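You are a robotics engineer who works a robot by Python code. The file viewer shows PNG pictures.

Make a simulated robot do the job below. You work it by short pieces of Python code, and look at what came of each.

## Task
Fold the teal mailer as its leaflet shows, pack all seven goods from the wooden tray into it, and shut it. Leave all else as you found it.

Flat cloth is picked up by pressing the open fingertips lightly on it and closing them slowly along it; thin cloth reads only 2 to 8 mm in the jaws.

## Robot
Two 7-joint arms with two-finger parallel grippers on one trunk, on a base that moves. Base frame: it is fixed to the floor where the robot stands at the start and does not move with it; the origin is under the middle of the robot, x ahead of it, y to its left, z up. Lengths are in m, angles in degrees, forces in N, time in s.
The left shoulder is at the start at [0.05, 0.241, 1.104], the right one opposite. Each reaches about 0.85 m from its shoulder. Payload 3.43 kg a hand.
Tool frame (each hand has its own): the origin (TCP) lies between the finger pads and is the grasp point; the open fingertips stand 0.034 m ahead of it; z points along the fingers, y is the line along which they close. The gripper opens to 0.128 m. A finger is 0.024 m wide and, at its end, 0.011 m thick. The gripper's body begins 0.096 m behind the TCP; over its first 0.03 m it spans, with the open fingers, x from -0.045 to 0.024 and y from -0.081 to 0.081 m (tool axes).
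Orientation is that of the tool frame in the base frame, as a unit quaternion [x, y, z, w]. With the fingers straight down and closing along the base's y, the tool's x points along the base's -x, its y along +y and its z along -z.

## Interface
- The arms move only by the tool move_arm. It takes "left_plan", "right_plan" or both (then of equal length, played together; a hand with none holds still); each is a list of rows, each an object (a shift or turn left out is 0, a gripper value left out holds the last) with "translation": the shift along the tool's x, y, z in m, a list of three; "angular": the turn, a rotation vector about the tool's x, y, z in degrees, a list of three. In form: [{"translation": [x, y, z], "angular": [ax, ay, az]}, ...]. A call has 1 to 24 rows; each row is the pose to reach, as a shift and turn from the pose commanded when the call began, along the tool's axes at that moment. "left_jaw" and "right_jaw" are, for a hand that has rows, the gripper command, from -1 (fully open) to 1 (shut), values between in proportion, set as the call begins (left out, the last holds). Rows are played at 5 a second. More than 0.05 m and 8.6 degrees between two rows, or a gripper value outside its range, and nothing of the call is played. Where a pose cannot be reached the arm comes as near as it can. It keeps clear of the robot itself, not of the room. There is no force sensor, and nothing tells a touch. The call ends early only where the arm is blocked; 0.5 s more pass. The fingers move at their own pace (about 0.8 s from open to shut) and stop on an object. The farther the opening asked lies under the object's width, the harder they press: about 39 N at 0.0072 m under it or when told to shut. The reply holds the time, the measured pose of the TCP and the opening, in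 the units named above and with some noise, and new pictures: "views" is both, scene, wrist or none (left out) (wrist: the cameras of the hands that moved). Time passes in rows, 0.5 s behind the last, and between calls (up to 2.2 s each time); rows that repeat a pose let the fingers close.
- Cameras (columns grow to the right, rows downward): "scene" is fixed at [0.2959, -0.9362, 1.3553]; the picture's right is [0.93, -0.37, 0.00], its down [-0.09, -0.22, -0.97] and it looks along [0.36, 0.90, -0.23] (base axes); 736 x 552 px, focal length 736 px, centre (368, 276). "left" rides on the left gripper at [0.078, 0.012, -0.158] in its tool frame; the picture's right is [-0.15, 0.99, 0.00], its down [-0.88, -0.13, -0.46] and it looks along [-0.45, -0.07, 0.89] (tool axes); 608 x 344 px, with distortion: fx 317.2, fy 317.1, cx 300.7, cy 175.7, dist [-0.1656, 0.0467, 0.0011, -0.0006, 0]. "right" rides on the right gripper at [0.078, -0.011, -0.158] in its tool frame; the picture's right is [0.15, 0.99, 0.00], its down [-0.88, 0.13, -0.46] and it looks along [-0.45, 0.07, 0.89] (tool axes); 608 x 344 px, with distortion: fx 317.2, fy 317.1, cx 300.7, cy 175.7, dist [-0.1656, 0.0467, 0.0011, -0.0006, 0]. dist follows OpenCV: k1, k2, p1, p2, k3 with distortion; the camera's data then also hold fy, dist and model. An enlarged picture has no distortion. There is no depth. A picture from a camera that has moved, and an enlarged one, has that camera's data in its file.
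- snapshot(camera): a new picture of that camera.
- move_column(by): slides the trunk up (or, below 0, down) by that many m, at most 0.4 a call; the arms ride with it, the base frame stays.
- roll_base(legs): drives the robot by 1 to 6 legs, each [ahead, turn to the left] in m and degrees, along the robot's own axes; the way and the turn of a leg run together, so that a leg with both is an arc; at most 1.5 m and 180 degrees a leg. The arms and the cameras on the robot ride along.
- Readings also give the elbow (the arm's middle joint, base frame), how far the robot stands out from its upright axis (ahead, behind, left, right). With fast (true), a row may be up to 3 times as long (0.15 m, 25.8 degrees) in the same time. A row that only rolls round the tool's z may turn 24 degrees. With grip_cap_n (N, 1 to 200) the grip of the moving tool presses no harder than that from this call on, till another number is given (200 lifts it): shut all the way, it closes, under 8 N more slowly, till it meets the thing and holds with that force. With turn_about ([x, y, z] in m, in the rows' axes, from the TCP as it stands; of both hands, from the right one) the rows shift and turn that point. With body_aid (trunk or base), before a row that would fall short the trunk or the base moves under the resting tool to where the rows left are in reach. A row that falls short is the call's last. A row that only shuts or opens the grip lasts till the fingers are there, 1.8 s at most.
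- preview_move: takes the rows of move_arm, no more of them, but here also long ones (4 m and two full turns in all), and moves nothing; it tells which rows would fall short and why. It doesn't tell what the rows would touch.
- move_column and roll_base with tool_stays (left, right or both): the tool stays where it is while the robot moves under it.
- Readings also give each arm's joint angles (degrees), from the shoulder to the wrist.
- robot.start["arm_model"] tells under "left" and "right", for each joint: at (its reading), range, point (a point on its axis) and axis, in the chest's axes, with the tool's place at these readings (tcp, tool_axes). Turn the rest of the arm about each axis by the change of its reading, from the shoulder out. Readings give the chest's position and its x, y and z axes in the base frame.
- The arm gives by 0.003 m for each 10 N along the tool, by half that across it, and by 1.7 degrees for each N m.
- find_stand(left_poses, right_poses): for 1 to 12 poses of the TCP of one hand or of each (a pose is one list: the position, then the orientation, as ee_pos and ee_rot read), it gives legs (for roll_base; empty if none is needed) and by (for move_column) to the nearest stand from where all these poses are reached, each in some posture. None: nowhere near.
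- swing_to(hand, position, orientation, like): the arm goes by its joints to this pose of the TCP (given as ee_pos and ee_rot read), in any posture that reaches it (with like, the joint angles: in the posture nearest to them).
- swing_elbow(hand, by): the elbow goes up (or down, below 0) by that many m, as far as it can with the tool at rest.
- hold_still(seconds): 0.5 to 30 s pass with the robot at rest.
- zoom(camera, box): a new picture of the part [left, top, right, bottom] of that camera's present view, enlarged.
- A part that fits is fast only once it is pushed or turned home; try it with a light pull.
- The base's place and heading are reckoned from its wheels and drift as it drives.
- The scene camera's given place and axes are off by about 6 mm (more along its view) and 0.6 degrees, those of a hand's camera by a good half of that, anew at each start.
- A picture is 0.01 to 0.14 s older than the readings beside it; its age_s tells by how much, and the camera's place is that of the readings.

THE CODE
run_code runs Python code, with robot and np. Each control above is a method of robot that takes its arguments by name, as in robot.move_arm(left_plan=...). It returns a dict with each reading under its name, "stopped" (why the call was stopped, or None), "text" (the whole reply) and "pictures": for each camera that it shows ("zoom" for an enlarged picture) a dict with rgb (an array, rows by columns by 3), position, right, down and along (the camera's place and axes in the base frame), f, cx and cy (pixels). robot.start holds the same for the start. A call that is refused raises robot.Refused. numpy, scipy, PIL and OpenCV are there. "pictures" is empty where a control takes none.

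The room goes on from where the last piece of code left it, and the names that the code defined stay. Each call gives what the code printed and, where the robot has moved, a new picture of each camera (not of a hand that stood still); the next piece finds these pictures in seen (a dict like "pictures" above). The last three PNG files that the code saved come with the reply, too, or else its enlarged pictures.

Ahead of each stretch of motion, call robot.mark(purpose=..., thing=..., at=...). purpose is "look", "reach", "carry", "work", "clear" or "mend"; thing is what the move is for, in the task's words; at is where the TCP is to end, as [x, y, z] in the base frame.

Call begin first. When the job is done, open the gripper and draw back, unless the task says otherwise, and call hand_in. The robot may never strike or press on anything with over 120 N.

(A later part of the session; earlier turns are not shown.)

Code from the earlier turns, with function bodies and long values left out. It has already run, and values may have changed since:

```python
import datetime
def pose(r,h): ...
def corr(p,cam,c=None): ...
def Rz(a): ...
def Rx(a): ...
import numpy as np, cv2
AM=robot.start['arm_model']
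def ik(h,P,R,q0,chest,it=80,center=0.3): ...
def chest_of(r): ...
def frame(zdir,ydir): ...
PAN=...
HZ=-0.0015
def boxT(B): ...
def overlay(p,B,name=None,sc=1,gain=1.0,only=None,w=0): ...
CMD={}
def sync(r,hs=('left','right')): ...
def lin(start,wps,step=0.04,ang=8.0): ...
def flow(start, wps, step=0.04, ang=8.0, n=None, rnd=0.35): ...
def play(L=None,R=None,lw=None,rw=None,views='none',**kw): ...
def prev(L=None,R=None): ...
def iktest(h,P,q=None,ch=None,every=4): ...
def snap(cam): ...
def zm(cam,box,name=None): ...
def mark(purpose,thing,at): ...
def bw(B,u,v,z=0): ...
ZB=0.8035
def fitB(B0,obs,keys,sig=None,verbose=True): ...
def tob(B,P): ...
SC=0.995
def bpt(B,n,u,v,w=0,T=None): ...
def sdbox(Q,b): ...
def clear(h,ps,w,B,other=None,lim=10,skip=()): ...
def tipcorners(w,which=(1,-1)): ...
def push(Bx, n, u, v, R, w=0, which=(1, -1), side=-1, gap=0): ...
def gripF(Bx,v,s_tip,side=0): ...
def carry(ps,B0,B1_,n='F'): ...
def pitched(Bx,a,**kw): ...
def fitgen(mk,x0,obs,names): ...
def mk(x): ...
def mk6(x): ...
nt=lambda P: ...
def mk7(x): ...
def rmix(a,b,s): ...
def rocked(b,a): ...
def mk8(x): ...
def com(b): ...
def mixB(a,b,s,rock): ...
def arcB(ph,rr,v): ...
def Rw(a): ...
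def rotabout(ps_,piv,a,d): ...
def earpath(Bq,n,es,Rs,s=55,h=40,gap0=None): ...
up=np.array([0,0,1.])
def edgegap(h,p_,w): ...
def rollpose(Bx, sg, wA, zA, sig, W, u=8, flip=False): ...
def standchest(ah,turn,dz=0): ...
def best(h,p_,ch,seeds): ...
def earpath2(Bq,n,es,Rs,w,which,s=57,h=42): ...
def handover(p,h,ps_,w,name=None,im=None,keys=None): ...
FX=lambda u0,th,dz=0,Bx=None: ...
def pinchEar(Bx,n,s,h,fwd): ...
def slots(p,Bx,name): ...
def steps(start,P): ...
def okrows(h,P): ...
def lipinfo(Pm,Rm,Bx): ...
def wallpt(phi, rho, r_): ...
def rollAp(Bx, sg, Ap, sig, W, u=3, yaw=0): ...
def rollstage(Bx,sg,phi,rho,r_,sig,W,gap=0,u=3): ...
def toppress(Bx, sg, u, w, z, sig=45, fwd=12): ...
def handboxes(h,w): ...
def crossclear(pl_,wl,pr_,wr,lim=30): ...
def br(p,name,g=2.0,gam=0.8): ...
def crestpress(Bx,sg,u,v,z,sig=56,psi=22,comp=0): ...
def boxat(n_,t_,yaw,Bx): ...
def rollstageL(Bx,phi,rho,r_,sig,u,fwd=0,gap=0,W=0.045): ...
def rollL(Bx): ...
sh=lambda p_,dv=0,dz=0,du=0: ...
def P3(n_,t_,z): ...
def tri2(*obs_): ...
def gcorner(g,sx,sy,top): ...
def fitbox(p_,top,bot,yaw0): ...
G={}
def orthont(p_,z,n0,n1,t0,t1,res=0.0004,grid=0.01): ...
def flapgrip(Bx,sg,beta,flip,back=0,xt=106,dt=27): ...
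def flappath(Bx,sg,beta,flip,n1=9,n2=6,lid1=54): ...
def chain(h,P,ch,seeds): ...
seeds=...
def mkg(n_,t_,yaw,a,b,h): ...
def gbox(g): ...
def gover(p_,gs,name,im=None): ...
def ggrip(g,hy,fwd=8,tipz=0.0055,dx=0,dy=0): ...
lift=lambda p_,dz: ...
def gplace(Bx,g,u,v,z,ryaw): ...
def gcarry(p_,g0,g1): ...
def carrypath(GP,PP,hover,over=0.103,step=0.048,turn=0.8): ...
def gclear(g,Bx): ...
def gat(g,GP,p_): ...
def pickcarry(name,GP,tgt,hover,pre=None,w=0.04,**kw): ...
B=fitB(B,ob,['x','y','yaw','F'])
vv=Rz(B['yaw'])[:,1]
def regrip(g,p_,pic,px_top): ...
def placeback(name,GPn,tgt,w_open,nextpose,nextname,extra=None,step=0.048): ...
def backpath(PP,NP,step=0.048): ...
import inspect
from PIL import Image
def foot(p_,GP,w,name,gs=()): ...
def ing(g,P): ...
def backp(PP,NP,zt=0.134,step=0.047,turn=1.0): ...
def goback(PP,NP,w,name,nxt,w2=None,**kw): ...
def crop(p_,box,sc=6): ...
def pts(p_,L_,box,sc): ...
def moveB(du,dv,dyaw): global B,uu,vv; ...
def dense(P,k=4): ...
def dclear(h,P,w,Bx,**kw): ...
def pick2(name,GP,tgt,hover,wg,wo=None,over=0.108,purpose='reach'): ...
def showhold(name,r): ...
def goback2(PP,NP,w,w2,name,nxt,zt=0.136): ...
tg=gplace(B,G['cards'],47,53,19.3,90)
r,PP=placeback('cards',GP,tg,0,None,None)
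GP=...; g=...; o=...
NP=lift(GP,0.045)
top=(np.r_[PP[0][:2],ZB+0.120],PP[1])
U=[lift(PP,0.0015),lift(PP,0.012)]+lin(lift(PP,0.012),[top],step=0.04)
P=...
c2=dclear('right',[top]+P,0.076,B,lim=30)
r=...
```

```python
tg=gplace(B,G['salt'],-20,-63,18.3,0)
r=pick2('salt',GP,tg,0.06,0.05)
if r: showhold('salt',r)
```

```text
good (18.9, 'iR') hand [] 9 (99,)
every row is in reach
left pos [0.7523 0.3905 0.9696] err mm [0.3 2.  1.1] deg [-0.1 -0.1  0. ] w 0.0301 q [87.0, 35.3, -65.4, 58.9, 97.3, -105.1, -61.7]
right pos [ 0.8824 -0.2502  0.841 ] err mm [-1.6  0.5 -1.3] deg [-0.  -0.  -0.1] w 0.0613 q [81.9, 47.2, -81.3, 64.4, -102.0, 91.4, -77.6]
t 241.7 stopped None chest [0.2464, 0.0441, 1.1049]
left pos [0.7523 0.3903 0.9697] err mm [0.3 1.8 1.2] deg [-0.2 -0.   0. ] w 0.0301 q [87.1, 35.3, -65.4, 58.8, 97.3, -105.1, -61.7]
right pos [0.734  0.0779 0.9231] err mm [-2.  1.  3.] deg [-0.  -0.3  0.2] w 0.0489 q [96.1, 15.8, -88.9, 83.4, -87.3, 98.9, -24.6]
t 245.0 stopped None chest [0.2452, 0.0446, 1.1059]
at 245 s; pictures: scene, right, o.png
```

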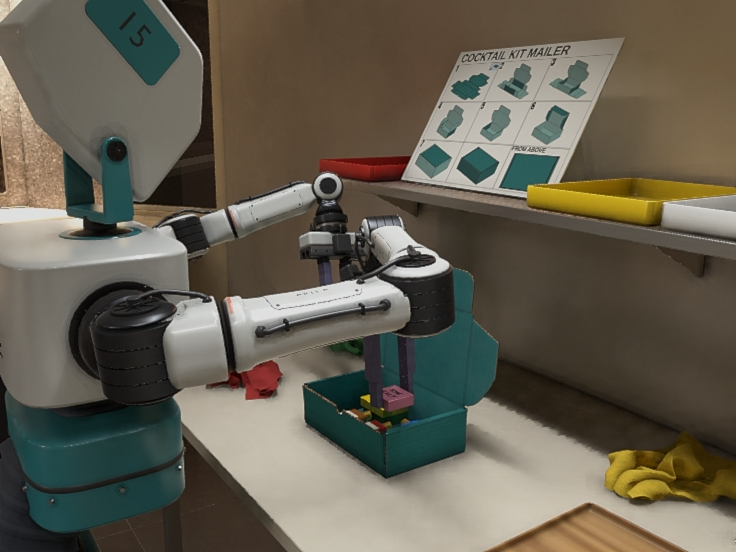

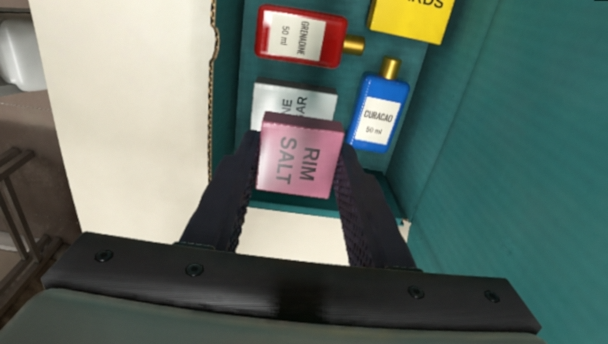

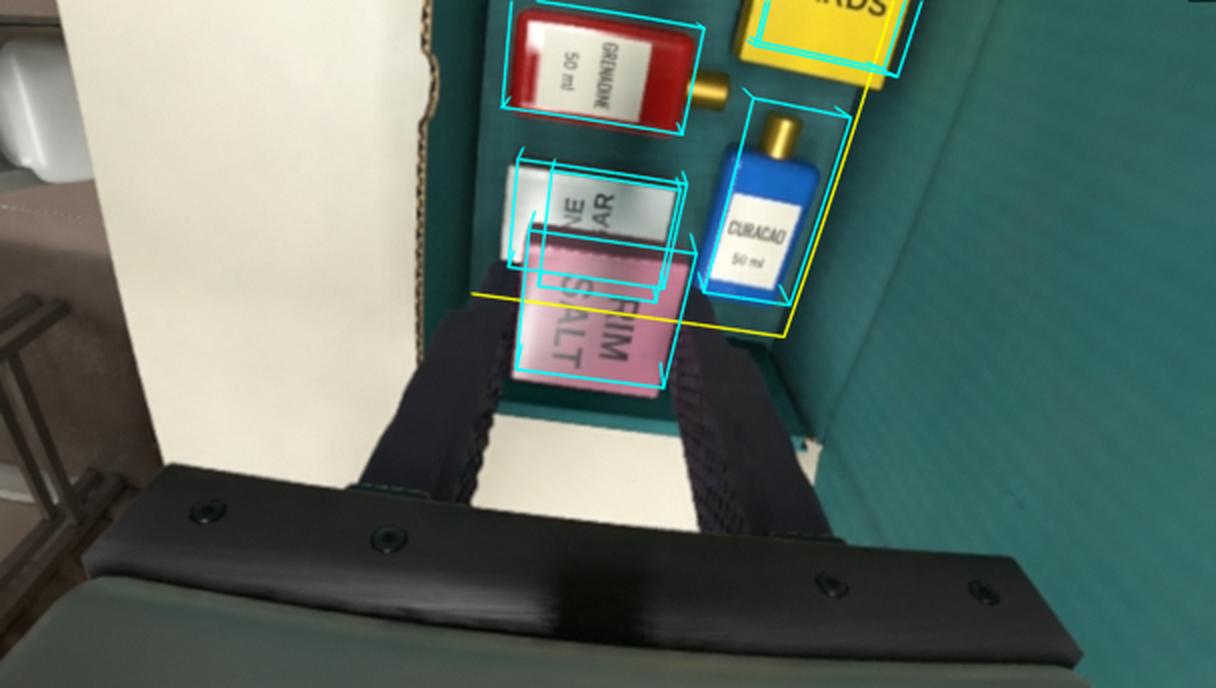

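```python
tg=gplace(B,G['salt'],-22,-63,18.0,0)
r,PP=placeback('salt',GP,tg,0,None,None)
z=robot.zoom(camera='scene',box=[470,85,610,190])['pictures']['zoom'];Image.fromarray(z['rgb']).save('leaf.png')
z=robot.zoom(camera='scene',box=[400,115,540,200])['pictures']['zoom'];Image.fromarray(z['rgb']).save('leaf2.png')
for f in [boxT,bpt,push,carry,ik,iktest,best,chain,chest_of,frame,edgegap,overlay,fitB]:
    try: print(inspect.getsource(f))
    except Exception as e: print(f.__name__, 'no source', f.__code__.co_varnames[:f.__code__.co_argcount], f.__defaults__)
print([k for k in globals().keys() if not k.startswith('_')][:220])
```

```text
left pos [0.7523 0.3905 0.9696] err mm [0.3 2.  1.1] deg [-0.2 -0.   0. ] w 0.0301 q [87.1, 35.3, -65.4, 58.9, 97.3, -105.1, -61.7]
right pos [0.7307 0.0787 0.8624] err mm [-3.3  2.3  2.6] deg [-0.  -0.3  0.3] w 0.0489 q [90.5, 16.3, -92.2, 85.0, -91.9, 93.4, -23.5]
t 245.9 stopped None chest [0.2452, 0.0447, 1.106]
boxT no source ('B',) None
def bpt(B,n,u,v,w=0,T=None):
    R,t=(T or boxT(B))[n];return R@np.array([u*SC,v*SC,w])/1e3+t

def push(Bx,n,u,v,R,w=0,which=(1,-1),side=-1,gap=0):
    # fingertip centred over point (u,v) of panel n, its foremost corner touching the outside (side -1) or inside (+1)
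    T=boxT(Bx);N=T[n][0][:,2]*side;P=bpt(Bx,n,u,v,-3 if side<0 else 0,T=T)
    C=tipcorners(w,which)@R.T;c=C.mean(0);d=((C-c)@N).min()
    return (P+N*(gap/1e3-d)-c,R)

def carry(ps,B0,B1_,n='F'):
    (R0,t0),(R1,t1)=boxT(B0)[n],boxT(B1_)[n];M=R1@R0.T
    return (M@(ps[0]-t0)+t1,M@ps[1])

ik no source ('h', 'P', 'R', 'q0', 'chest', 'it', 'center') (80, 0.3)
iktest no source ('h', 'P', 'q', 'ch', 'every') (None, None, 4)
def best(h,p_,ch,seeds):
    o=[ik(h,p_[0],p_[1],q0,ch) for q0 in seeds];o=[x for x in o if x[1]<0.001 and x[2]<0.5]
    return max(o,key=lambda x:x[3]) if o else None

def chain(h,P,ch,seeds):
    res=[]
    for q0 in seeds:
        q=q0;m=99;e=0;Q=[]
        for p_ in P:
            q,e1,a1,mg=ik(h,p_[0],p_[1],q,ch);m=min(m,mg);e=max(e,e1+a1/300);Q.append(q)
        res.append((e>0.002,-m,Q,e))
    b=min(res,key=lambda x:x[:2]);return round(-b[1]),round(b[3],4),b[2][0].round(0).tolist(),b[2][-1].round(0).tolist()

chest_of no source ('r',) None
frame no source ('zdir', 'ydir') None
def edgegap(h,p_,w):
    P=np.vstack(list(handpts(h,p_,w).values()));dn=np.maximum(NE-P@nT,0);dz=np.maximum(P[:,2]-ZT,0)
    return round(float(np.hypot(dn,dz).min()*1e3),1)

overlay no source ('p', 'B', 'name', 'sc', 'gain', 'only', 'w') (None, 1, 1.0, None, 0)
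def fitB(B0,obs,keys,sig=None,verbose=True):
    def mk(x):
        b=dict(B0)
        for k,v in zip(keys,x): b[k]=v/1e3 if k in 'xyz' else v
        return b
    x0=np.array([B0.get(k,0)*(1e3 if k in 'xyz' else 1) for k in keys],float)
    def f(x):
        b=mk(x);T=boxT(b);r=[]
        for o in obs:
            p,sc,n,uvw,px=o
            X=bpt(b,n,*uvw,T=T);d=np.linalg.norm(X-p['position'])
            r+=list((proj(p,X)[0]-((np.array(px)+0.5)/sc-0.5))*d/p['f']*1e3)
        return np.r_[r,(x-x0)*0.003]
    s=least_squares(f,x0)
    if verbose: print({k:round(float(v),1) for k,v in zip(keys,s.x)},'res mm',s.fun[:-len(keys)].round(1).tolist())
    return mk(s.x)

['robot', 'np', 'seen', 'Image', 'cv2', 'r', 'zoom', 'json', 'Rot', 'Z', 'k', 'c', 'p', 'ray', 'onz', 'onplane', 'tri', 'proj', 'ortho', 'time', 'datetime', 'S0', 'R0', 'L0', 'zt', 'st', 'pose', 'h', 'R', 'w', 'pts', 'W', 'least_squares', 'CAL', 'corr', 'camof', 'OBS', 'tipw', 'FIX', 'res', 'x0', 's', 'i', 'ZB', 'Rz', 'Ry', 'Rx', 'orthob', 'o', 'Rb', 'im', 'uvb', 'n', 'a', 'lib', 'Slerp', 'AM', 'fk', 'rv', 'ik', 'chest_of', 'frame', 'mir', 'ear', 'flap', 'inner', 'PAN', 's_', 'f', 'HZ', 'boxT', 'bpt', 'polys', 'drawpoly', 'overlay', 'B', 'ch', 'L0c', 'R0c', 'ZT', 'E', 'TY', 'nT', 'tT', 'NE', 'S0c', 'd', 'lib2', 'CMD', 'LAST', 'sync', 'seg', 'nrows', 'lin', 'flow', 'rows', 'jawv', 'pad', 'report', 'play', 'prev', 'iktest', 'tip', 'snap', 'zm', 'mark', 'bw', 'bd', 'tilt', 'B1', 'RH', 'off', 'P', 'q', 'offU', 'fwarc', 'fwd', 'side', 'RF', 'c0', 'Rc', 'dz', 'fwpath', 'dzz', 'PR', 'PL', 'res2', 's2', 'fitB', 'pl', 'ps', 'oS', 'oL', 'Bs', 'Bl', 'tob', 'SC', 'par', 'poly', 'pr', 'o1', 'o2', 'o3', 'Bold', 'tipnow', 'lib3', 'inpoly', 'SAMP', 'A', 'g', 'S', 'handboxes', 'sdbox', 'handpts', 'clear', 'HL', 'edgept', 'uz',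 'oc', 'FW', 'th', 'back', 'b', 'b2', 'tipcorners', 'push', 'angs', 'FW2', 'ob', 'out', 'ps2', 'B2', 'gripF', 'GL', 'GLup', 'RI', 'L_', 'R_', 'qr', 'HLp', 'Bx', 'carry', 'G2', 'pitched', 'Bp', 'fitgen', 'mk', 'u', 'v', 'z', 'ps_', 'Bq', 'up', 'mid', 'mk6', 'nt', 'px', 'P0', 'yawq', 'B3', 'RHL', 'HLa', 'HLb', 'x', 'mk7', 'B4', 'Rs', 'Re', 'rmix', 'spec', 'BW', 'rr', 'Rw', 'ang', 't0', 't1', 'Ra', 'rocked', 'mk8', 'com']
at 246 s; pictures: scene, right, leaf.png, leaf2.png
```

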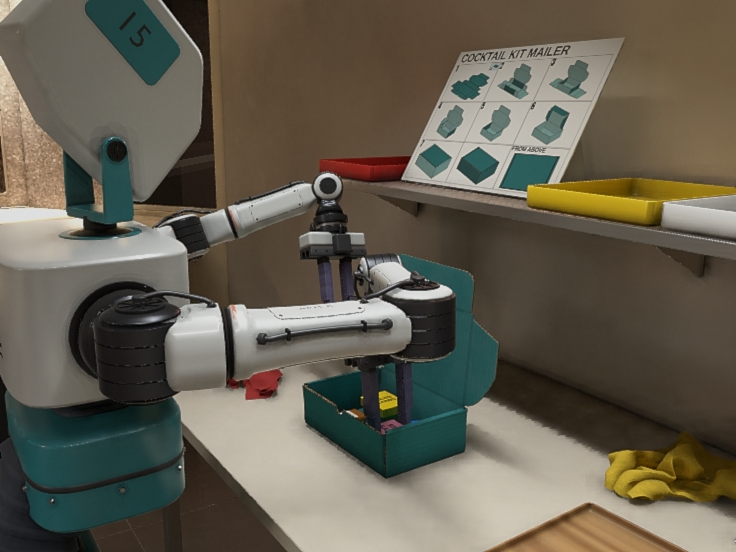

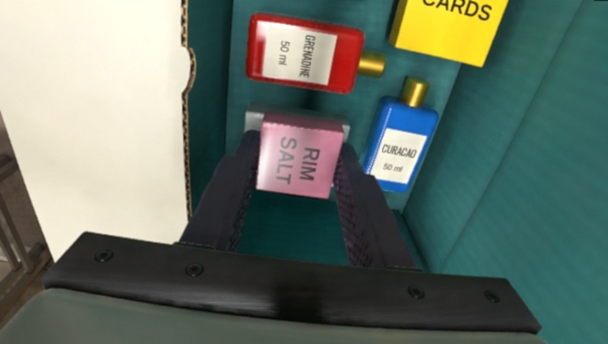

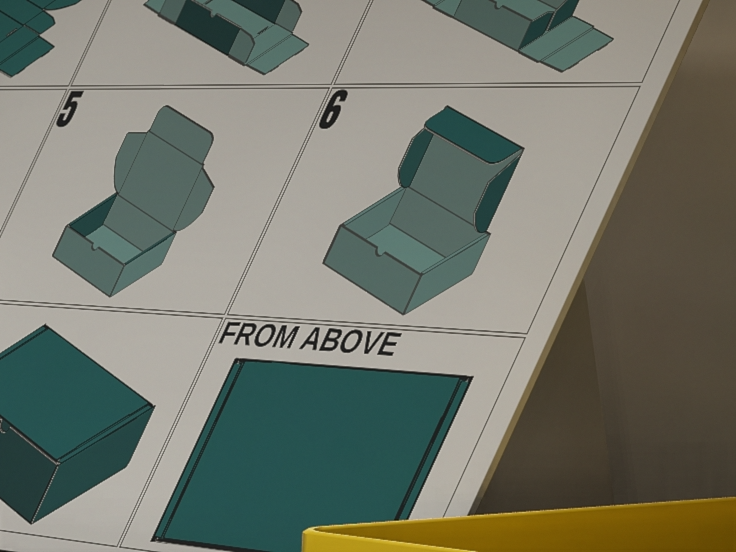

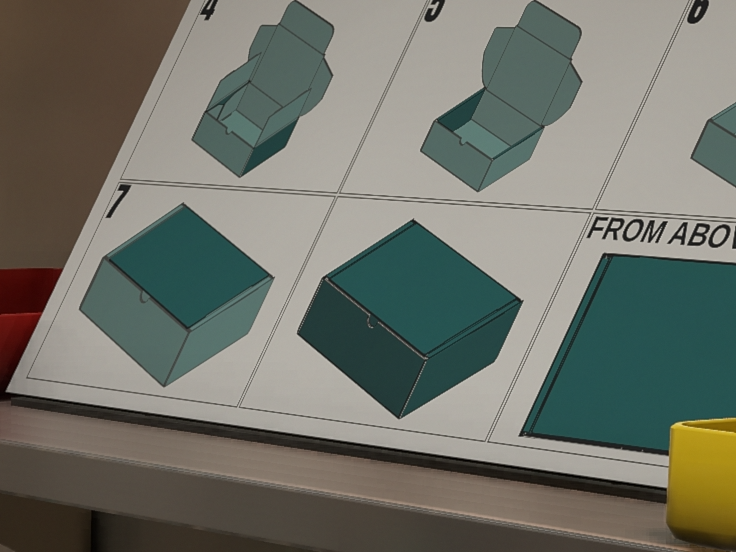

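```python
for k,v_ in PAN.items():
    if k in ('lid','tuck','flR','flL','B','F','tk','T') or 'tu' in k: print(k,v_)
print(list(PAN.keys()),SC,HZ)
z=robot.zoom(camera='scene',box=[270,235,550,490])['pictures']['zoom']
overlay(z,B,'o.png',sc=2,gain=1.6)
print(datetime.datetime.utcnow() if hasattr(datetime,'datetime') else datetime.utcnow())
```

```text
F ('base', (-79.1025, 0.0), (0, 1), [(-79.1025, -118.9025), (-151.24, -118.9025), (-151.24, -10.945), (-143.28, -7.96), (-140.295, 0.0), (-143.28, 7.96), (-151.24, 10.945), (-151.24, 118.9025), (-79.1025, 118.9025)])
B ('base', (79.1025, 0.0), (0, -1), [(79.1025, -118.9025), (151.24, -118.9025), (151.24, 118.9025), (79.1025, 118.9025)])
lid ('B', (151.24, 0.0), (0, -1), [(151.24, -109.45), (303.9725, -109.45), (303.9725, 109.45), (151.24, 109.45)])
tuck ('lid', (303.9725, 0.0), (0, -1), [(303.9725, -105.47), (350.24, -105.47), (363.175, -100.495), (369.145, -87.56), (369.145, 87.56), (363.175, 100.495), (350.24, 105.47), (303.9725, 105.47)])
flL ('lid', (0.0, 109.45), (1, 0), [(152.23499999999999, 109.45), (154.225, 119.4), (161.19, 132.335), (174.125, 146.265), (194.025, 160.195), (219.895, 173.13), (274.62, 173.13), (297.505, 112.435), (297.505, 109.45)])
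flR ('lid', (0.0, -109.45), (-1, 0), [(152.23499999999999, -109.45), (154.225, -119.4), (161.19, -132.335), (174.125, -146.265), (194.025, -160.195), (219.895, -173.13), (274.62, -173.13), (297.505, -112.435), (297.505, -109.45)])
['base', 'F', 'B', 'lid', 'tuck', 'eFL', 'eBL', 'flL', 'oL', 'sL', 'iL', 'eFR', 'eBR', 'flR', 'oR', 'sR', 'iR'] 0.995 -0.0015
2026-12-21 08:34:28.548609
at 246 s; pictures: o.png
```

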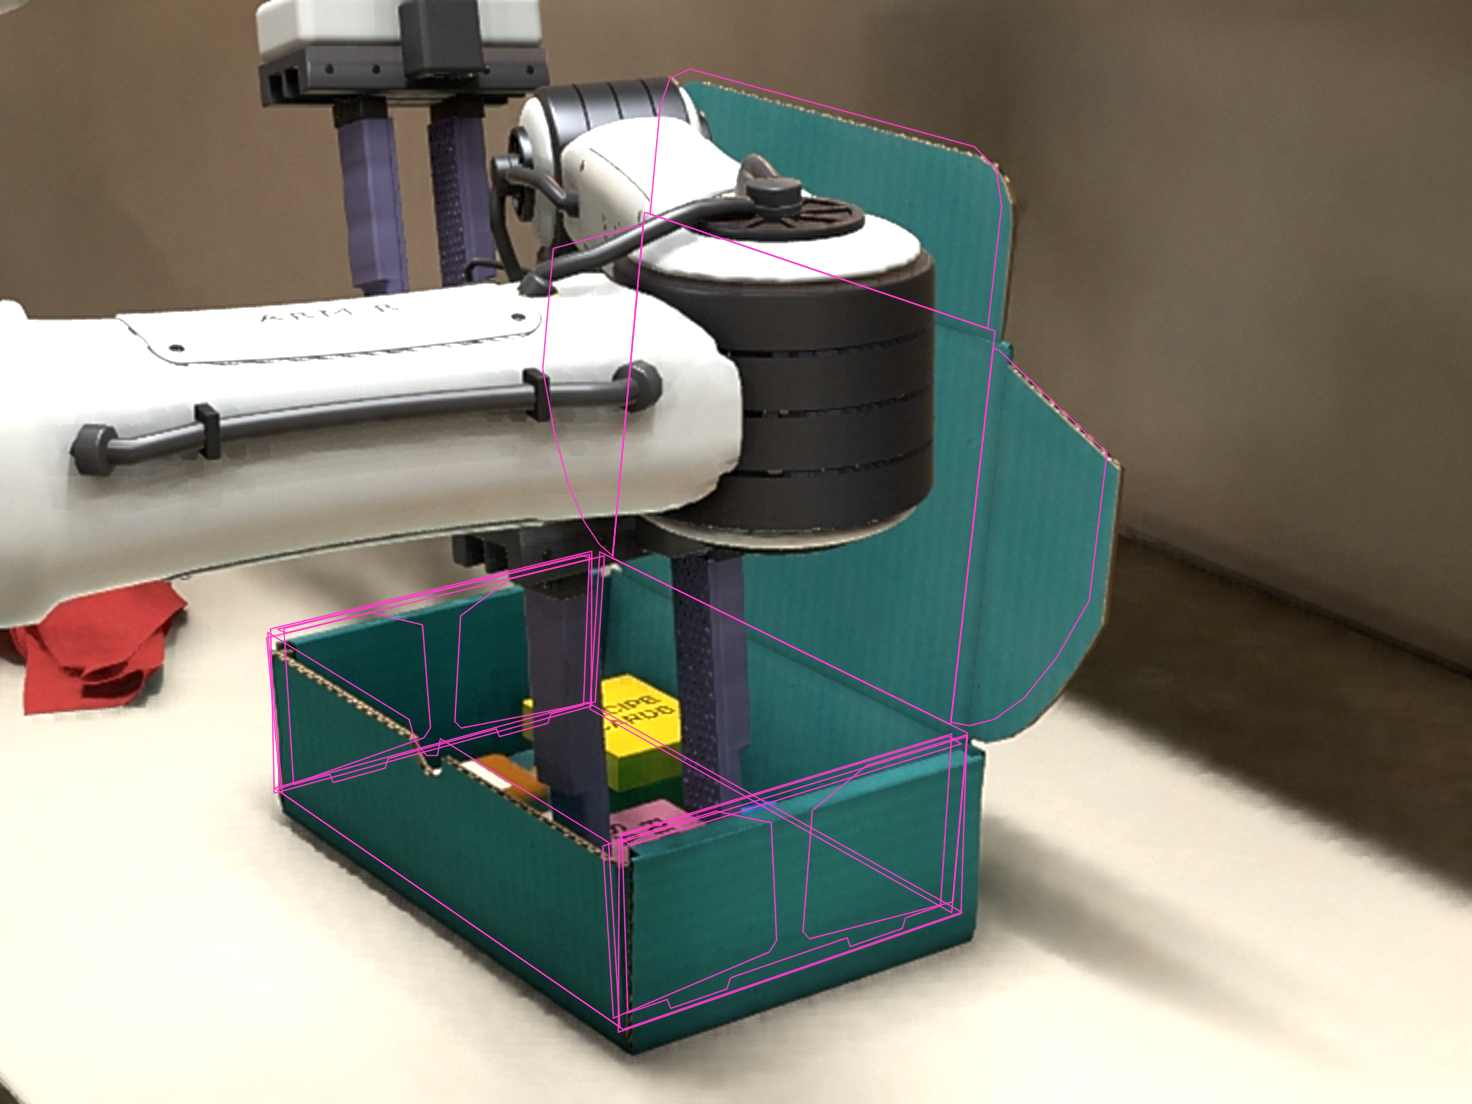

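```python
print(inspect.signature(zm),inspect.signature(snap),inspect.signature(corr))
z=zm('scene',[270,235,550,490],None) 
overlay(z,B,'o.png',sc=2,gain=1.6)
print(seeds if 'seeds' in globals() else None); print(chest_of(r))
```

```text
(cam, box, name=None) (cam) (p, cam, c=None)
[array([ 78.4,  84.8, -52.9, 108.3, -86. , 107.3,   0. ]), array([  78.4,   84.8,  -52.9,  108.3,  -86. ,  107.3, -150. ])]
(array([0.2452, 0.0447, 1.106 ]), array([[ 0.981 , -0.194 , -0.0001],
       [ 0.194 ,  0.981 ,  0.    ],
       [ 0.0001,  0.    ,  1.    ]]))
at 246 s; pictures: o.png
```

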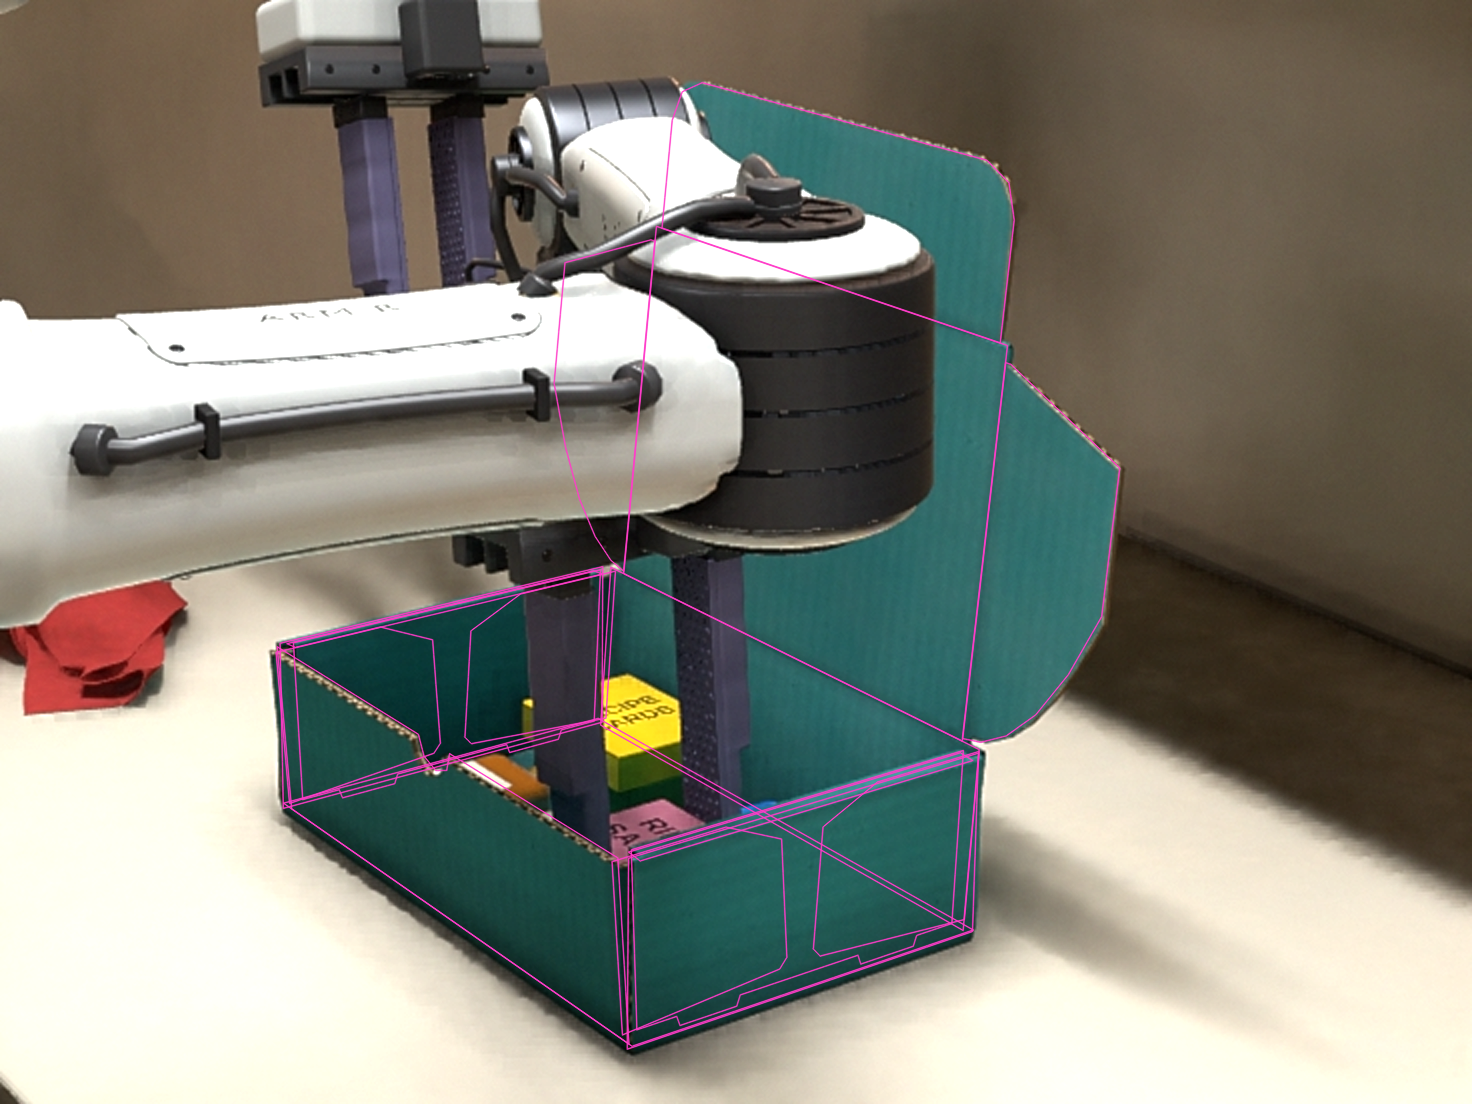

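```python
from scipy.optimize import brentq
def BL(lam,tk=0,fl=88,Bx=None): 
    Bx=Bx or B;return dict(Bx,lid=180-Bx['B']-lam,flL=fl,flR=fl,tuck=tk)
def backstop(Bx,lam,w=0.100,delta=10,vt=-15,z0=45,gb=0.0,gl=0.0,psi=0,ret=False):
    b=BL(lam,Bx=Bx);T=boxT(b);Nl=-T['lid'][0][:,2];Pl=bpt(b,'lid',230,0,-3,T=T)
    Pb=bpt(b,'B',79.5+(z0+1.5)/SC,vt/SC,-3-gb,T=T)
    def mkp(rho):
        c,s_=np.cos(np.radians(rho)),np.sin(np.radians(rho))
        R=Rz(Bx['yaw']+psi)@Rx(-delta)@np.array([[s_,c,0],[0,0,1],[c,-s_,0]])
        return (Pb-R@np.array([-0.012,w/2,0.034]),R)
    f=lambda rho:(mkp(rho)[0]+mkp(rho)[1]@np.array([-0.012,-w/2,0.034])-Pl)@Nl-gl/1e3
    rho=brentq(f,-10,89)
    return (mkp(rho),rho) if ret else mkp(rho)
def tuckpush(Bx,lam,tk,pitch,v=-40,s=51,w=0.045,gap=0,yaw=0,cam=1):
    b=BL(lam,tk,Bx=Bx);P=bpt(b,'tuck',305.5+s/SC,v/SC,-3-gap)
    c,s_=np.cos(np.radians(pitch)),np.sin(np.radians(pitch))
    zt=np.array([c,0,-s_]);upv=np.array([s_,0,c]);x=np.array([0,cam,0.]);y=np.cross(zt,x)
    R=Rz(Bx['yaw']+yaw)@np.c_[x,y,zt];sg=np.sign(y@upv)
    return (P-R@np.array([0,sg*w/2,0.034]),R)
def back(p_,d): return (p_[0]-p_[1][:,2]*d,p_[1])
qR=np.array(r['right_joint angles']);qL=np.array(r['left_joint angles'])
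def runchain(h,stages,q,ch):
    out=[]
    for nm_,P in stages:
        m=99;e=0
        for p_ in P:
            q,e1,a1,mg=ik(h,p_[0],p_[1],q,ch);m=min(m,mg);e=max(e,e1*1e3+a1)
        out.append((nm_,round(m),round(e,1),q.round(0).astype(int).tolist()))
    return out
print(AM['right'] if isinstance(AM,dict) else None)
print(tob(B,bpt(BL(30,90),'tuck',370,0,-3)),tob(B,bpt(BL(0,90),'lid',305,0,-3)))
for lam in (40,31,19,0): p_,rho=backstop(B,lam,ret=True);print(lam,round(rho,1),tob(B,p_[0]).round(0),clear('right',p_,0.1,BL(lam,90),lim=15))
for dz in (0.0,0.06,0.11):
    ch=chest_of(r);ch=(ch[0]+up*dz,ch[1])
    for beta in (12,18,25):
        FR=flappath(B,-1,beta,0,lid1=39);FL=flappath(B,1,beta,0,lid1=54)
        R1=back(FR[0],0.045);st0=lift(CMD['right'],dz);bs=backstop(B,40)
        SR=[('pre',lin(st0,[R1])),('flap',FR),('bs',lin(back(FR[-1],0.045),[(bs[0]-vv*0.12,bs[1]),bs])),('roll',[backstop(B,l_) for l_ in (30,20,10,0)])]
        TPp=[tuckpush(B,l_,t_,pt_) for l_,t_,pt_ in [(40,0,50),(35,20,42),(31,40,35),(31,70,35),(31,97,38),(19,97,42)]]
        SL=[('pre',lin(lift(CMD['left'],dz),[back(FL[0],0.045)])),('flap',FL),('tk0',lin(back(FL[-1],0.045),[TPp[0]])),('tk',lin(TPp[0],TPp[1:]))]
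        print(dz,beta);print('  R',runchain('right',SR,qR,ch));print('  L',runchain('left',SL,qL,ch))
```

```text
{'at': [105.45, 19.24, -82.34, 90.42, -74.97, 102.33, -106.18], 'range': [[-66.0, 170.0], [-23.0, 147.0], [-147.0, 147.0], [2.0, 144.0], [-164.0, 164.0], [-115.0, 115.0], [-172.0, 172.0]], 'point': [[0.05, -0.1767, 0.0], [0.05, -0.2411, 0.0], [0.1346, -0.2718, 0.0234], [0.3377, -0.3246, 0.0823], [0.3821, -0.241, 0.1079], [0.4377, -0.0496, 0.1514], [0.4377, -0.0496, 0.0964]], 'axis': [[0.0, -1.0, 0.0], [0.2665, 0.0, -0.9638], [0.91, -0.3295, 0.2516], [-0.3064, -0.1258, 0.9435], [0.2725, 0.9381, 0.2136], [-0.9603, 0.2789, 0.0002], [-0.0002, 0.0001, -1.0]], 'slides': [False, False, False, False, False, False, False], 'tcp': [0.4376, -0.0496, -0.0846], 'tool_axes': [[-1.0, 0.0002, 0.0002], [0.0002, 1.0, 0.0001], [-0.0002, 0.0001, -1.0]]}
[-81.5235  -0.      91.9987] [-68.1004  -0.      71.9618]
40 52.9 [ 63. -40.  97.] [(-1.4, 'fin+', 'B'), (-1.3, 'fin+', 'eBR'), (-0.2, 'tip+', 'B'), (0.6, 'tip-', 'lid'), (1.4, 'fin+', 'oR'), (3.5, 'fin-', 'lid'), (5.4, 'fin+', 'lid'), (5.9, 'fin+', 'iR')]
31 45.2 [ 57. -41.  94.] [(-1.4, 'fin+', 'B'), (-1.2, 'fin+', 'eBR'), (-0.2, 'tip+', 'B'), (0.6, 'tip-', 'lid'), (1.5, 'fin+', 'oR'), (4.0, 'fin-', 'lid'), (4.6, 'fin+', 'lid'), (5.2, 'fin+', 'flR')]
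19 34.5 [ 49. -42.  88.] [(-1.4, 'fin+', 'B'), (-1.0, 'fin+', 'eBR'), (-0.2, 'tip+', 'B'), (0.5, 'tip-', 'lid'), (1.7, 'fin+', 'oR'), (3.3, 'fin+', 'lid'), (3.7, 'fin+', 'flR'), (4.7, 'fin-', 'lid')]
0 16.0 [ 39. -44.  76.] [(-1.3, 'fin+', 'B'), (-1.1, 'fin+', 'eBR'), (-0.2, 'tip+', 'B'), (0.7, 'fin+', 'lid'), (0.7, 'tip-', 'lid'), (0.9, 'fin+', 'flR'), (2.0, 'fin+', 'oR'), (3.9, 'tip+', 'lid')]
0.0 12
  R [('pre', 6, np.float64(7.2), [108, 3, -94, 14, -69, 109, -76]), ('flap', 12, np.float64(0.0), [107, 37, -102, 130, -128, 83, 98]), ('bs', 8, np.float64(0.0), [62, 30, -67, 58, -33, 67, -39]), ('roll', 49, np.float64(0.0), [55, 32, -61, 64, -39, 66, -75])]
  L [('pre', 6, np.float64(0.0), [106, 8, -85, 24, 104, -109, -66]), ('flap', 5, np.float64(0.0), [89, 31, -104, 139, 21, -104, 109]), ('tk0', 0, np.float64(2.7), [126, 2, -98, 115, 84, -86, 25]), ('tk', 10, np.float64(0.0), [106, -8, -112, 119, 55, -93, 44])]
0.0 18
  R [('pre', 6, np.float64(3.6), [106, 6, -91, 13, -67, 109, -77]), ('flap', 10, np.float64(0.0), [105, 37, -105, 134, -138, 86, 103]), ('bs', 4, np.float64(0.0), [62, 30, -66, 58, -33, 67, -39]), ('roll', 49, np.float64(0.0), [55, 32, -61, 64, -39, 66, -75])]
  L [('pre', 9, np.float64(0.0), [105, 14, -83, 30, 108, -106, -65]), ('flap', 5, np.float64(0.0), [77, 31, -100, 139, 4, -109, 101]), ('tk0', 0, np.float64(6.8), [126, 2, -98, 115, 84, -86, 25]), ('tk', 10, np.float64(0.0), [106, -8, -112, 119, 55, -93, 44])]
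0.0 25
  R [('pre', 7, np.float64(0.0), [105, 9, -91, 13, -61, 108, -79]), ('flap', 7, np.float64(0.0), [104, 35, -110, 137, -149, 89, 109]), ('bs', 0, np.float64(1.6), [62, 30, -66, 58, -34, 67, -39]), ('roll', 49, np.float64(0.0), [55, 32, -61, 64, -39, 66, -75])]
  L [('pre', 11, np.float64(0.0), [102, 20, -79, 35, 111, -104, -64]), ('flap', 5, np.float64(0.0), [53, 32, -86, 138, -21, -106, 83]), ('tk0', 0, np.float64(66.5), [24, -23, -51, 123, -35, -115, -62]), ('tk', 0, np.float64(48.5), [8, -20, -57, 119, -46, -104, -56])]
0.06 12
  R [('pre', 13, np.float64(0.0), [103, 9, -97, 26, -67, 102, -71]), ('flap', 14, np.float64(0.0), [97, 37, -105, 130, -140, 83, 100]), ('bs', 7, np.float64(0.0), [58, 25, -67, 47, -33, 70, -48]), ('roll', 45, np.float64(0.0), [52, 27, -61, 54, -38, 69, -84])]
  L [('pre', 13, np.float64(0.0), [101, 15, -86, 38, 105, -102, -61]), ('flap', 10, np.float64(0.0), [63, 33, -93, 134, -1, -103, 94]), ('tk0', 1, np.float64(0.0), [119, -1, -103, 117, 75, -85, 31]), ('tk', 7, np.float64(0.0), [91, -7, -116, 115, 42, -98, 41])]
0.06 18
  R [('pre', 15, np.float64(0.0), [102, 13, -95, 29, -63, 100, -72]), ('flap', 11, np.float64(0.0), [95, 36, -108, 133, -150, 86, 105]), ('bs', 4, np.float64(0.0), [58, 25, -67, 47, -33, 70, -48]), ('roll', 45, np.float64(0.0), [52, 27, -61, 54, -38, 69, -84])]
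  L [('pre', 15, np.float64(0.0), [98, 20, -83, 41, 107, -100, -61]), ('flap', 10, np.float64(0.0), [45, 33, -83, 134, -19, -100, 83]), ('tk0', 0, np.float64(34.8), [19, -23, -52, 121, -37, -115, -60]), ('tk', 0, np.float64(16.3), [4, -13, -58, 115, -44, -96, -48])]
0.06 25
  R [('pre', 17, np.float64(0.0), [100, 18, -93, 31, -60, 98, -73]), ('flap', 3, np.float64(0.0), [95, 34, -115, 135, -161, 90, 112]), ('bs', 1, np.float64(0.0), [58, 25, -66, 47, -34, 71, -47]), ('roll', 45, np.float64(0.0), [52, 27, -61, 54, -38, 69, -84])]
  L [('pre', 16, np.float64(0.0), [95, 24, -78, 44, 109, -98, -62]), ('flap', 10, np.float64(0.0), [26, 31, -71, 131, -38, -89, 73]), ('tk0', 0, np.float64(34.8), [19, -23, -52, 121, -37, -115, -60]), ('tk', 0, np.float64(16.3), [4, -13, -58, 115, -44, -96, -48])]
0.11 12
  R [('pre', 19, np.float64(0.0), [98, 13, -96, 34, -69, 96, -69]), ('flap', 14, np.float64(0.0), [88, 36, -107, 128, -150, 82, 102]), ('bs', 0, np.float64(10.5), [62, 4, -63, 2, -36, 91, -64]), ('roll', 0, np.float64(17.8), [59, 4, -73, 2, -26, 91, -104])]
  L [('pre', 17, np.float64(0.0), [95, 18, -86, 43, 103, -97, -60]), ('flap', 14, np.float64(0.0), [42, 33, -82, 129, -16, -95, 84]), ('tk0', 0, np.float64(8.0), [16, -23, -53, 118, -38, -115, -58]), ('tk', 0, np.float64(0.0), [3, -8, -59, 110, -42, -89, -41])]
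0.11 18
  R [('pre', 21, np.float64(0.0), [97, 17, -94, 36, -66, 94, -70]), ('flap', 4, np.float64(0.0), [87, 35, -112, 130, -160, 85, 107]), ('bs', 0, np.float64(10.5), [62, 4, -63, 2, -37, 91, -64]), ('roll', 0, np.float64(17.8), [59, 4, -73, 2, -27, 91, -104])]
  L [('pre', 17, np.float64(0.0), [93, 22, -82, 46, 104, -95, -61]), ('flap', 14, np.float64(0.0), [28, 32, -74, 127, -31, -89, 77]), ('tk0', 0, np.float64(8.0), [16, -23, -53, 118, -38, -115, -58]), ('tk', 0, np.float64(0.0), [3, -8, -59, 110, -42, -89, -41])]
0.11 25
  R [('pre', 22, np.float64(0.0), [95, 20, -91, 36, -62, 93, -73]), ('flap', 0, np.float64(0.0), [102, 22, -134, 130, -164, 85, 131]), ('bs', 0, np.float64(22.0), [62, 4, -60, 2, -40, 91, -64]), ('roll', 0, np.float64(17.8), [59, 4, -72, 2, -27, 92, -104])]
  L [('pre', 17, np.float64(0.0), [90, 26, -77, 48, 106, -94, -63]), ('flap', 15, np.float64(0.0), [15, 29, -66, 124, -46, -79, 75]), ('tk0', 0, np.float64(8.0), [16, -23, -53, 118, -38, -115, -58]), ('tk', 0, np.float64(0.0), [3, -8, -59, 110, -42, -89, -41])]
at 246 s; pictures: none, as the robot has not moved
```

```python
def tuckpush(Bx,lam,tk,pitch,v=-40,s=49,w=0.05,gap=0,yaw=0,cam=1):
    b=BL(lam,tk,Bx=Bx);T=boxT(b);P=bpt(b,'tuck',305.5+s/SC,v/SC,-3-gap,T=T);N=-T['tuck'][0][:,2]
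    c,s_=np.cos(np.radians(pitch)),np.sin(np.radians(pitch))
    zt=np.array([c,0,-s_]);upv=np.array([s_,0,c]);x=np.array([0,cam,0.]);y=np.cross(zt,x)
    R=Rz(Bx['yaw']+yaw)@np.c_[x,y,zt];sg=np.sign(y@upv)
    C=np.array([[xx,sg*(w/2+yy),0.034] for xx in (-0.0105,0.0105) for yy in (0,0.009)])@R.T
    c0=R@np.array([0,sg*w/2,0.034]);d=((C-c0)@N).min()
    return (P-N*d-c0,R)
ch=chest_of(r);ch=(ch[0]+up*0.06,ch[1])
FL=flappath(B,1,12,0,lid1=54)
SEQ=[(40,0,52),(35,20,44),(31,40,38),(31,70,36),(31,97,38),(19,97,40)]
for yaw in (-20,-35,-50):
  for cam in (1,-1):
    TPp=[tuckpush(B,l_,t_,pt_,yaw=yaw,cam=cam) for l_,t_,pt_ in SEQ]
    SL=[('pre',lin(lift(CMD['left'],0.06),[back(FL[0],0.045)])),('flap',FL),('tk0',lin(back(FL[-1],0.045),[TPp[0]])),('tk',lin(TPp[0],TPp[1:]))]
    print(yaw,cam,runchain('left',SL,qL,ch)[2:],[np.round(nt(back(p_,0.236)[0]),2).tolist() for p_ in TPp[::2]])
    if cam==1: print('   ',[clear('left',p_,0.05,BL(l_,t_),lim=8)[:3] for p_,(l_,t_,_) in zip(TPp,SEQ)])
for l1 in (39,44,49,54):
    FR=flappath(B,-1,12,0,lid1=l1);print(l1,runchain('right',[('pre',lin(lift(CMD['right'],0.06),[back(FR[0],0.045)])),('flap',FR),('out',[back(FR[-1],0.045)])],qR,ch)[1:])
```

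```text
-20 1 [('tk0', 1, np.float64(0.0), [111, 14, -98, 126, 66, -79, 9]), ('tk', 9, np.float64(0.0), [73, 13, -107, 128, 15, -94, 11])] [[0.51, 0.01, 1.2], [0.44, 0.02, 1.09], [0.47, 0.02, 1.06]]
    [[(0.3, 'tip+', 'tuck')], [(0.6, 'tip+', 'tuck')], [(0.1, 'tip+', 'tuck')], [(0.3, 'tip+', 'tuck')], [(-0.2, 'tip+', 'tuck')], [(-0.6, 'tip+', 'tuck'), (2.4, 'tip+', 'F')]]
-20 -1 [('tk0', 0, np.float64(0.0), [71, 9, -68, 126, 44, -112, 166]), ('tk', 0, np.float64(0.0), [-3, -4, -50, 128, -28, -83, 112])] [[0.51, 0.01, 1.2], [0.44, 0.02, 1.09], [0.47, 0.02, 1.06]]
-35 1 [('tk0', 0, np.float64(3.3), [101, 25, -92, 129, 63, -75, -13]), ('tk', 4, np.float64(0.0), [53, 29, -89, 132, 9, -79, -22])] [[0.53, 0.05, 1.2], [0.47, 0.07, 1.09], [0.49, 0.07, 1.06]]
    [[(-0.2, 'tip+', 'tuck')], [(0.1, 'tip+', 'tuck')], [(0.5, 'tip+', 'tuck')], [(0.1, 'tip+', 'tuck')], [(0.2, 'tip+', 'tuck'), (7.1, 'tip-', 'F')], [(-0.1, 'tip+', 'tuck'), (2.5, 'tip+', 'F')]]
-35 -1 [('tk0', 0, np.float64(0.0), [75, 20, -68, 129, 52, -97, 153]), ('tk', 4, np.float64(0.0), [4, 7, -45, 132, -4, -81, 105])] [[0.53, 0.05, 1.2], [0.47, 0.07, 1.09], [0.49, 0.07, 1.06]]
-50 1 [('tk0', 0, np.float64(9.9), [92, 33, -83, 127, 67, -69, -39]), ('tk', 5, np.float64(0.0), [49, 38, -79, 131, 22, -60, -44])] [[0.57, 0.09, 1.21], [0.51, 0.12, 1.09], [0.53, 0.12, 1.06]]
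    [[(0.5, 'tip+', 'tuck')], [(0.4, 'tip+', 'tuck')], [(0.7, 'tip+', 'tuck')], [(1.1, 'tip+', 'tuck')], [(-0.8, 'tip+', 'tuck'), (0.6, 'tip-', 'F')], [(-0.5, 'tip+', 'tuck'), (2.7, 'tip+', 'F')]]
-50 -1 [('tk0', 2, np.float64(0.0), [78, 30, -70, 127, 63, -81, 135]), ('tk', 5, np.float64(0.0), [16, 23, -46, 131, 21, -72, 103])] [[0.57, 0.09, 1.21], [0.51, 0.12, 1.09], [0.53, 0.12, 1.06]]
39 [('flap', 14, np.float64(0.0), [97, 37, -105, 130, -140, 83, 100]), ('out', 7, np.float64(0.0), [103, 37, -104, 137, -134, 87, 104])]
44 [('flap', 11, np.float64(0.0), [94, 36, -109, 133, -150, 86, 106]), ('out', 3, np.float64(0.0), [101, 35, -109, 141, -144, 91, 110])]
49 [('flap', 4, np.float64(0.0), [93, 34, -114, 135, -160, 89, 111]), ('out', 1, np.float64(0.0), [99, 32, -116, 143, -155, 95, 117])]
54 [('flap', 0, np.float64(0.0), [103, 24, -132, 136, -164, 90, 130]), ('out', 0, np.float64(0.0), [101, 25, -126, 144, -163, 100, 128])]
at 246 s; pictures: none, as the robot has not moved
```

```python
mark('clear','rim salt',PP[0]+up*0.072)
r=play(None,[lift(PP,0.0015),lift(PP,0.012)],rw=0.058)
r=robot.move_column(by=0.06);sync(r);print(r['text'][:700])
print({h:tob(B,CMD[h][0]).round(1) for h in CMD})
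FR=flappath(B,-1,12,0,lid1=39);FL=flappath(B,1,12,0,lid1=54)
R1=back(FR[0],0.048);L1=back(FL[0],0.048)
print(tob(B,R1[0]),tob(B,L1[0]))
PRr=flow(CMD['right'],[(bw(B,-5,-85,200),rmix(CMD['right'][1],R1[1],0.3)),(bw(B,40,-140,262),rmix(CMD['right'][1],R1[1],0.8)),R1],step=0.042)
PLl=flow(CMD['left'],[(bw(B,85,215,250),rmix(CMD['left'][1],L1[1],0.5)),L1],n=len(PRr))
print(len(PRr),dclear('right',[CMD['right']]+PRr,0.058,B,lim=25),dclear('left',[CMD['left']]+PLl,0.04,B,lim=25))
prev(PLl+[FL[0]],PRr+[FR[0]])
```

```text
left pos [0.7523 0.3905 0.9695] err mm [0.3 2.  1. ] deg [-0.2  0.1 -0. ] w 0.0301 q [87.1, 35.3, -65.4, 58.8, 97.4, -105.1, -61.7]
right pos [0.7319 0.0775 0.8748] err mm [-2.1  1.1  3. ] deg [ 0.  -0.3 -0.2] w 0.0581 q [91.7, 16.4, -91.5, 84.8, -90.9, 94.6, -23.3]
t 246.8 stopped None chest [0.2452, 0.0447, 1.1059]
time_s: 248.2
left_ee_pos: [0.7535, 0.391, 1.0287]
left_ee_rot: [0.615, 0.767, -0.152, 0.102]
left_grip_width: 0.0301
left_joint angles: [87.2, 35.2, -64.9, 58.7, 97.1, -105.7, -61.5]
left_elbow: [0.4778, 0.5026, 1.1538]
right_ee_pos: [0.7319, 0.0766, 0.9359]
right_ee_rot: [0.623, 0.781, -0.032, 0.042]
right_grip_width: 0.0581
right_joint angles: [92.9, 16.4, -92.5, 84.8, -89.7, 93.9, -23.4]
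right_elbow: [0.6521, -0.1875, 1.1757]
trunk travel left (down, up): [-0.335, 0.066]
robot x, y, heading: [0.2478, 0.0424, 11.0]
stands out: [0.645, 0.28, 0.473, 0.368]
chest position: [0.2464, 0.0446, 1.1623]
chest axes: [[0.981, 0.194, -0.0002], [-0.194, 0.981, 0.0], [0.0002, 0.0001, 1.0]]
{'left': array([ 68.2, 241.5, 225.2]), 'right': array([-24. , -59.8, 132.4])}
[ 103.5432 -153.3638  255.1227] [103.5432 153.3638 255.1227]
6 [(9.1, 'tip+', 'flR'), (12.0, 'tip+', 'flR'), (12.0, 'tip+', 'flR')] [(23.6, 'tip+', 'flL'), (23.6, 'tip+', 'flL'), (23.6, 'tip+', 'flL')]
every row is in reach
at 248 s; pictures: scene, right, left
```

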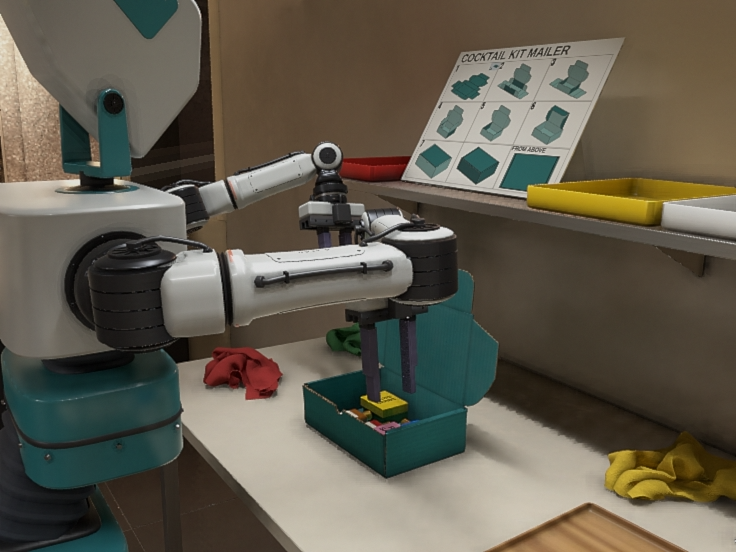

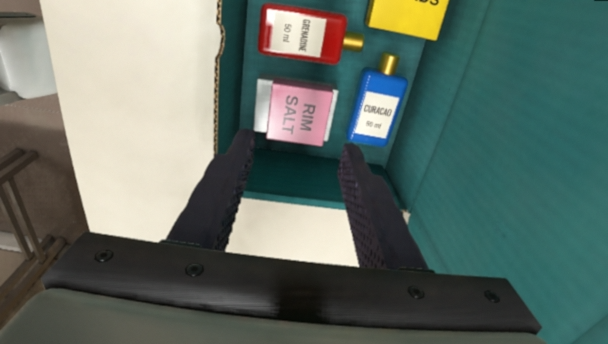

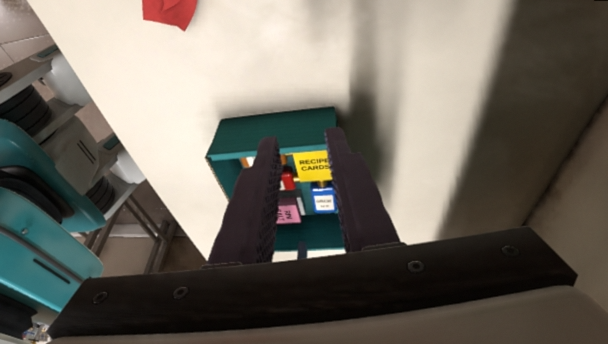

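```python
R1=back(FR[0],0.052);L1=back(FL[0],0.052)
PRr=flow(CMD['right'],[(bw(B,-8,-85,205),rmix(CMD['right'][1],R1[1],0.3)),(bw(B,35,-142,270),rmix(CMD['right'][1],R1[1],0.8)),R1],step=0.04)
PLl=flow(CMD['left'],[(bw(B,85,215,252),rmix(CMD['left'][1],L1[1],0.5)),L1],n=len(PRr))
print(len(PRr),dclear('right',[CMD['right']]+PRr,0.045,B,lim=25),dclear('left',[CMD['left']]+PLl,0.03,B,lim=25))
if 'every row' in prev(PLl,PRr):
    mark('reach','side flaps of the lid',R1[0]);r=play(PLl,PRr,rw=0.03)
    pl=snap('left');pr=snap('right')
    overlay(pl,B,'l.png',sc=2,only=['lid','tuck','flL','flR','B']);overlay(pr,B,'r.png',sc=2,only=['lid','tuck','flL','flR','B'])
```

```text
6 [(18.1, 'tip+', 'flR'), (18.4, 'tip+', 'flR'), (18.8, 'tip+', 'flR')] [(23.4, 'tip+', 'flL'), (23.4, 'tip+', 'flL'), (23.4, 'tip-', 'flL')]
every row is in reach
STOPPED time_s: 250.8
left_ee_pos: [0.805, 0.3092, 1.0686]
left_ee_rot: [0.608, 0.783, -0.092, 0.096]
left_grip_width: 0.0301
left_joint angles: [94.1, 19.8, -66.4, 48.2, 90.3, -104.5, -55.5]
left_elbow: [0.5222, 0.4321, 1.1904]
right_ee_pos: [0.9452, -0.1143, 1.0571]
right_ee_rot: [0.73, 0.634, 0.196, 0.161]
right_grip_width: 0.0302
right_joint angles: [103.4, 39.5, -93.5, 75.0, -102.2, 76.9, -34.3]
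right_elbow: [0.6163, -0.318, 1.2184]
left joints allow a turn about the tool's z of: [110.0, -230.0]
right joints allow a turn about the tool's z of: [210.0, -120.0]
trunk travel left (down, up): [-0.332, 0.069]
robot x, y, heading: [0.2444, 0.0435, 11.1]
stands out: [0.7, 0.28, 0.397, 0.489]
chest position: [0.2411, 0.0403, 1.1608]
chest axes: [[0.9819, 0.1892, 0.0044], [-0.1893, 0.9819, 0.0031], [-0.0038, -0.0039, 1.0]]
stopped in row 6 (right hand): the arm was blocked; the commanded pose is now the measured one
left pos [0.805  0.3092 1.0686] err mm [-3.1 -4.8  6.1] deg [-2.1 -5.1  1.2] w 0.0301 q [94.1, 19.8, -66.4, 48.2, 90.3, -104.5, -55.5]
right pos [ 0.9452 -0.1143  1.0571] err mm [  67.3 -128.    -5.4] deg [ -5.5 -35.3 -23.1] w 0.0302 q [103.4, 39.5, -93.5, 75.0, -102.2, 76.9, -34.3]
t 250.8 stopped stopped in row 6 (right hand): the arm was blocked; the commanded pose is now the measured one chest [0.2411, 0.0403, 1.1608]
at 251 s; pictures: scene, right, left, l.png, r.png
```

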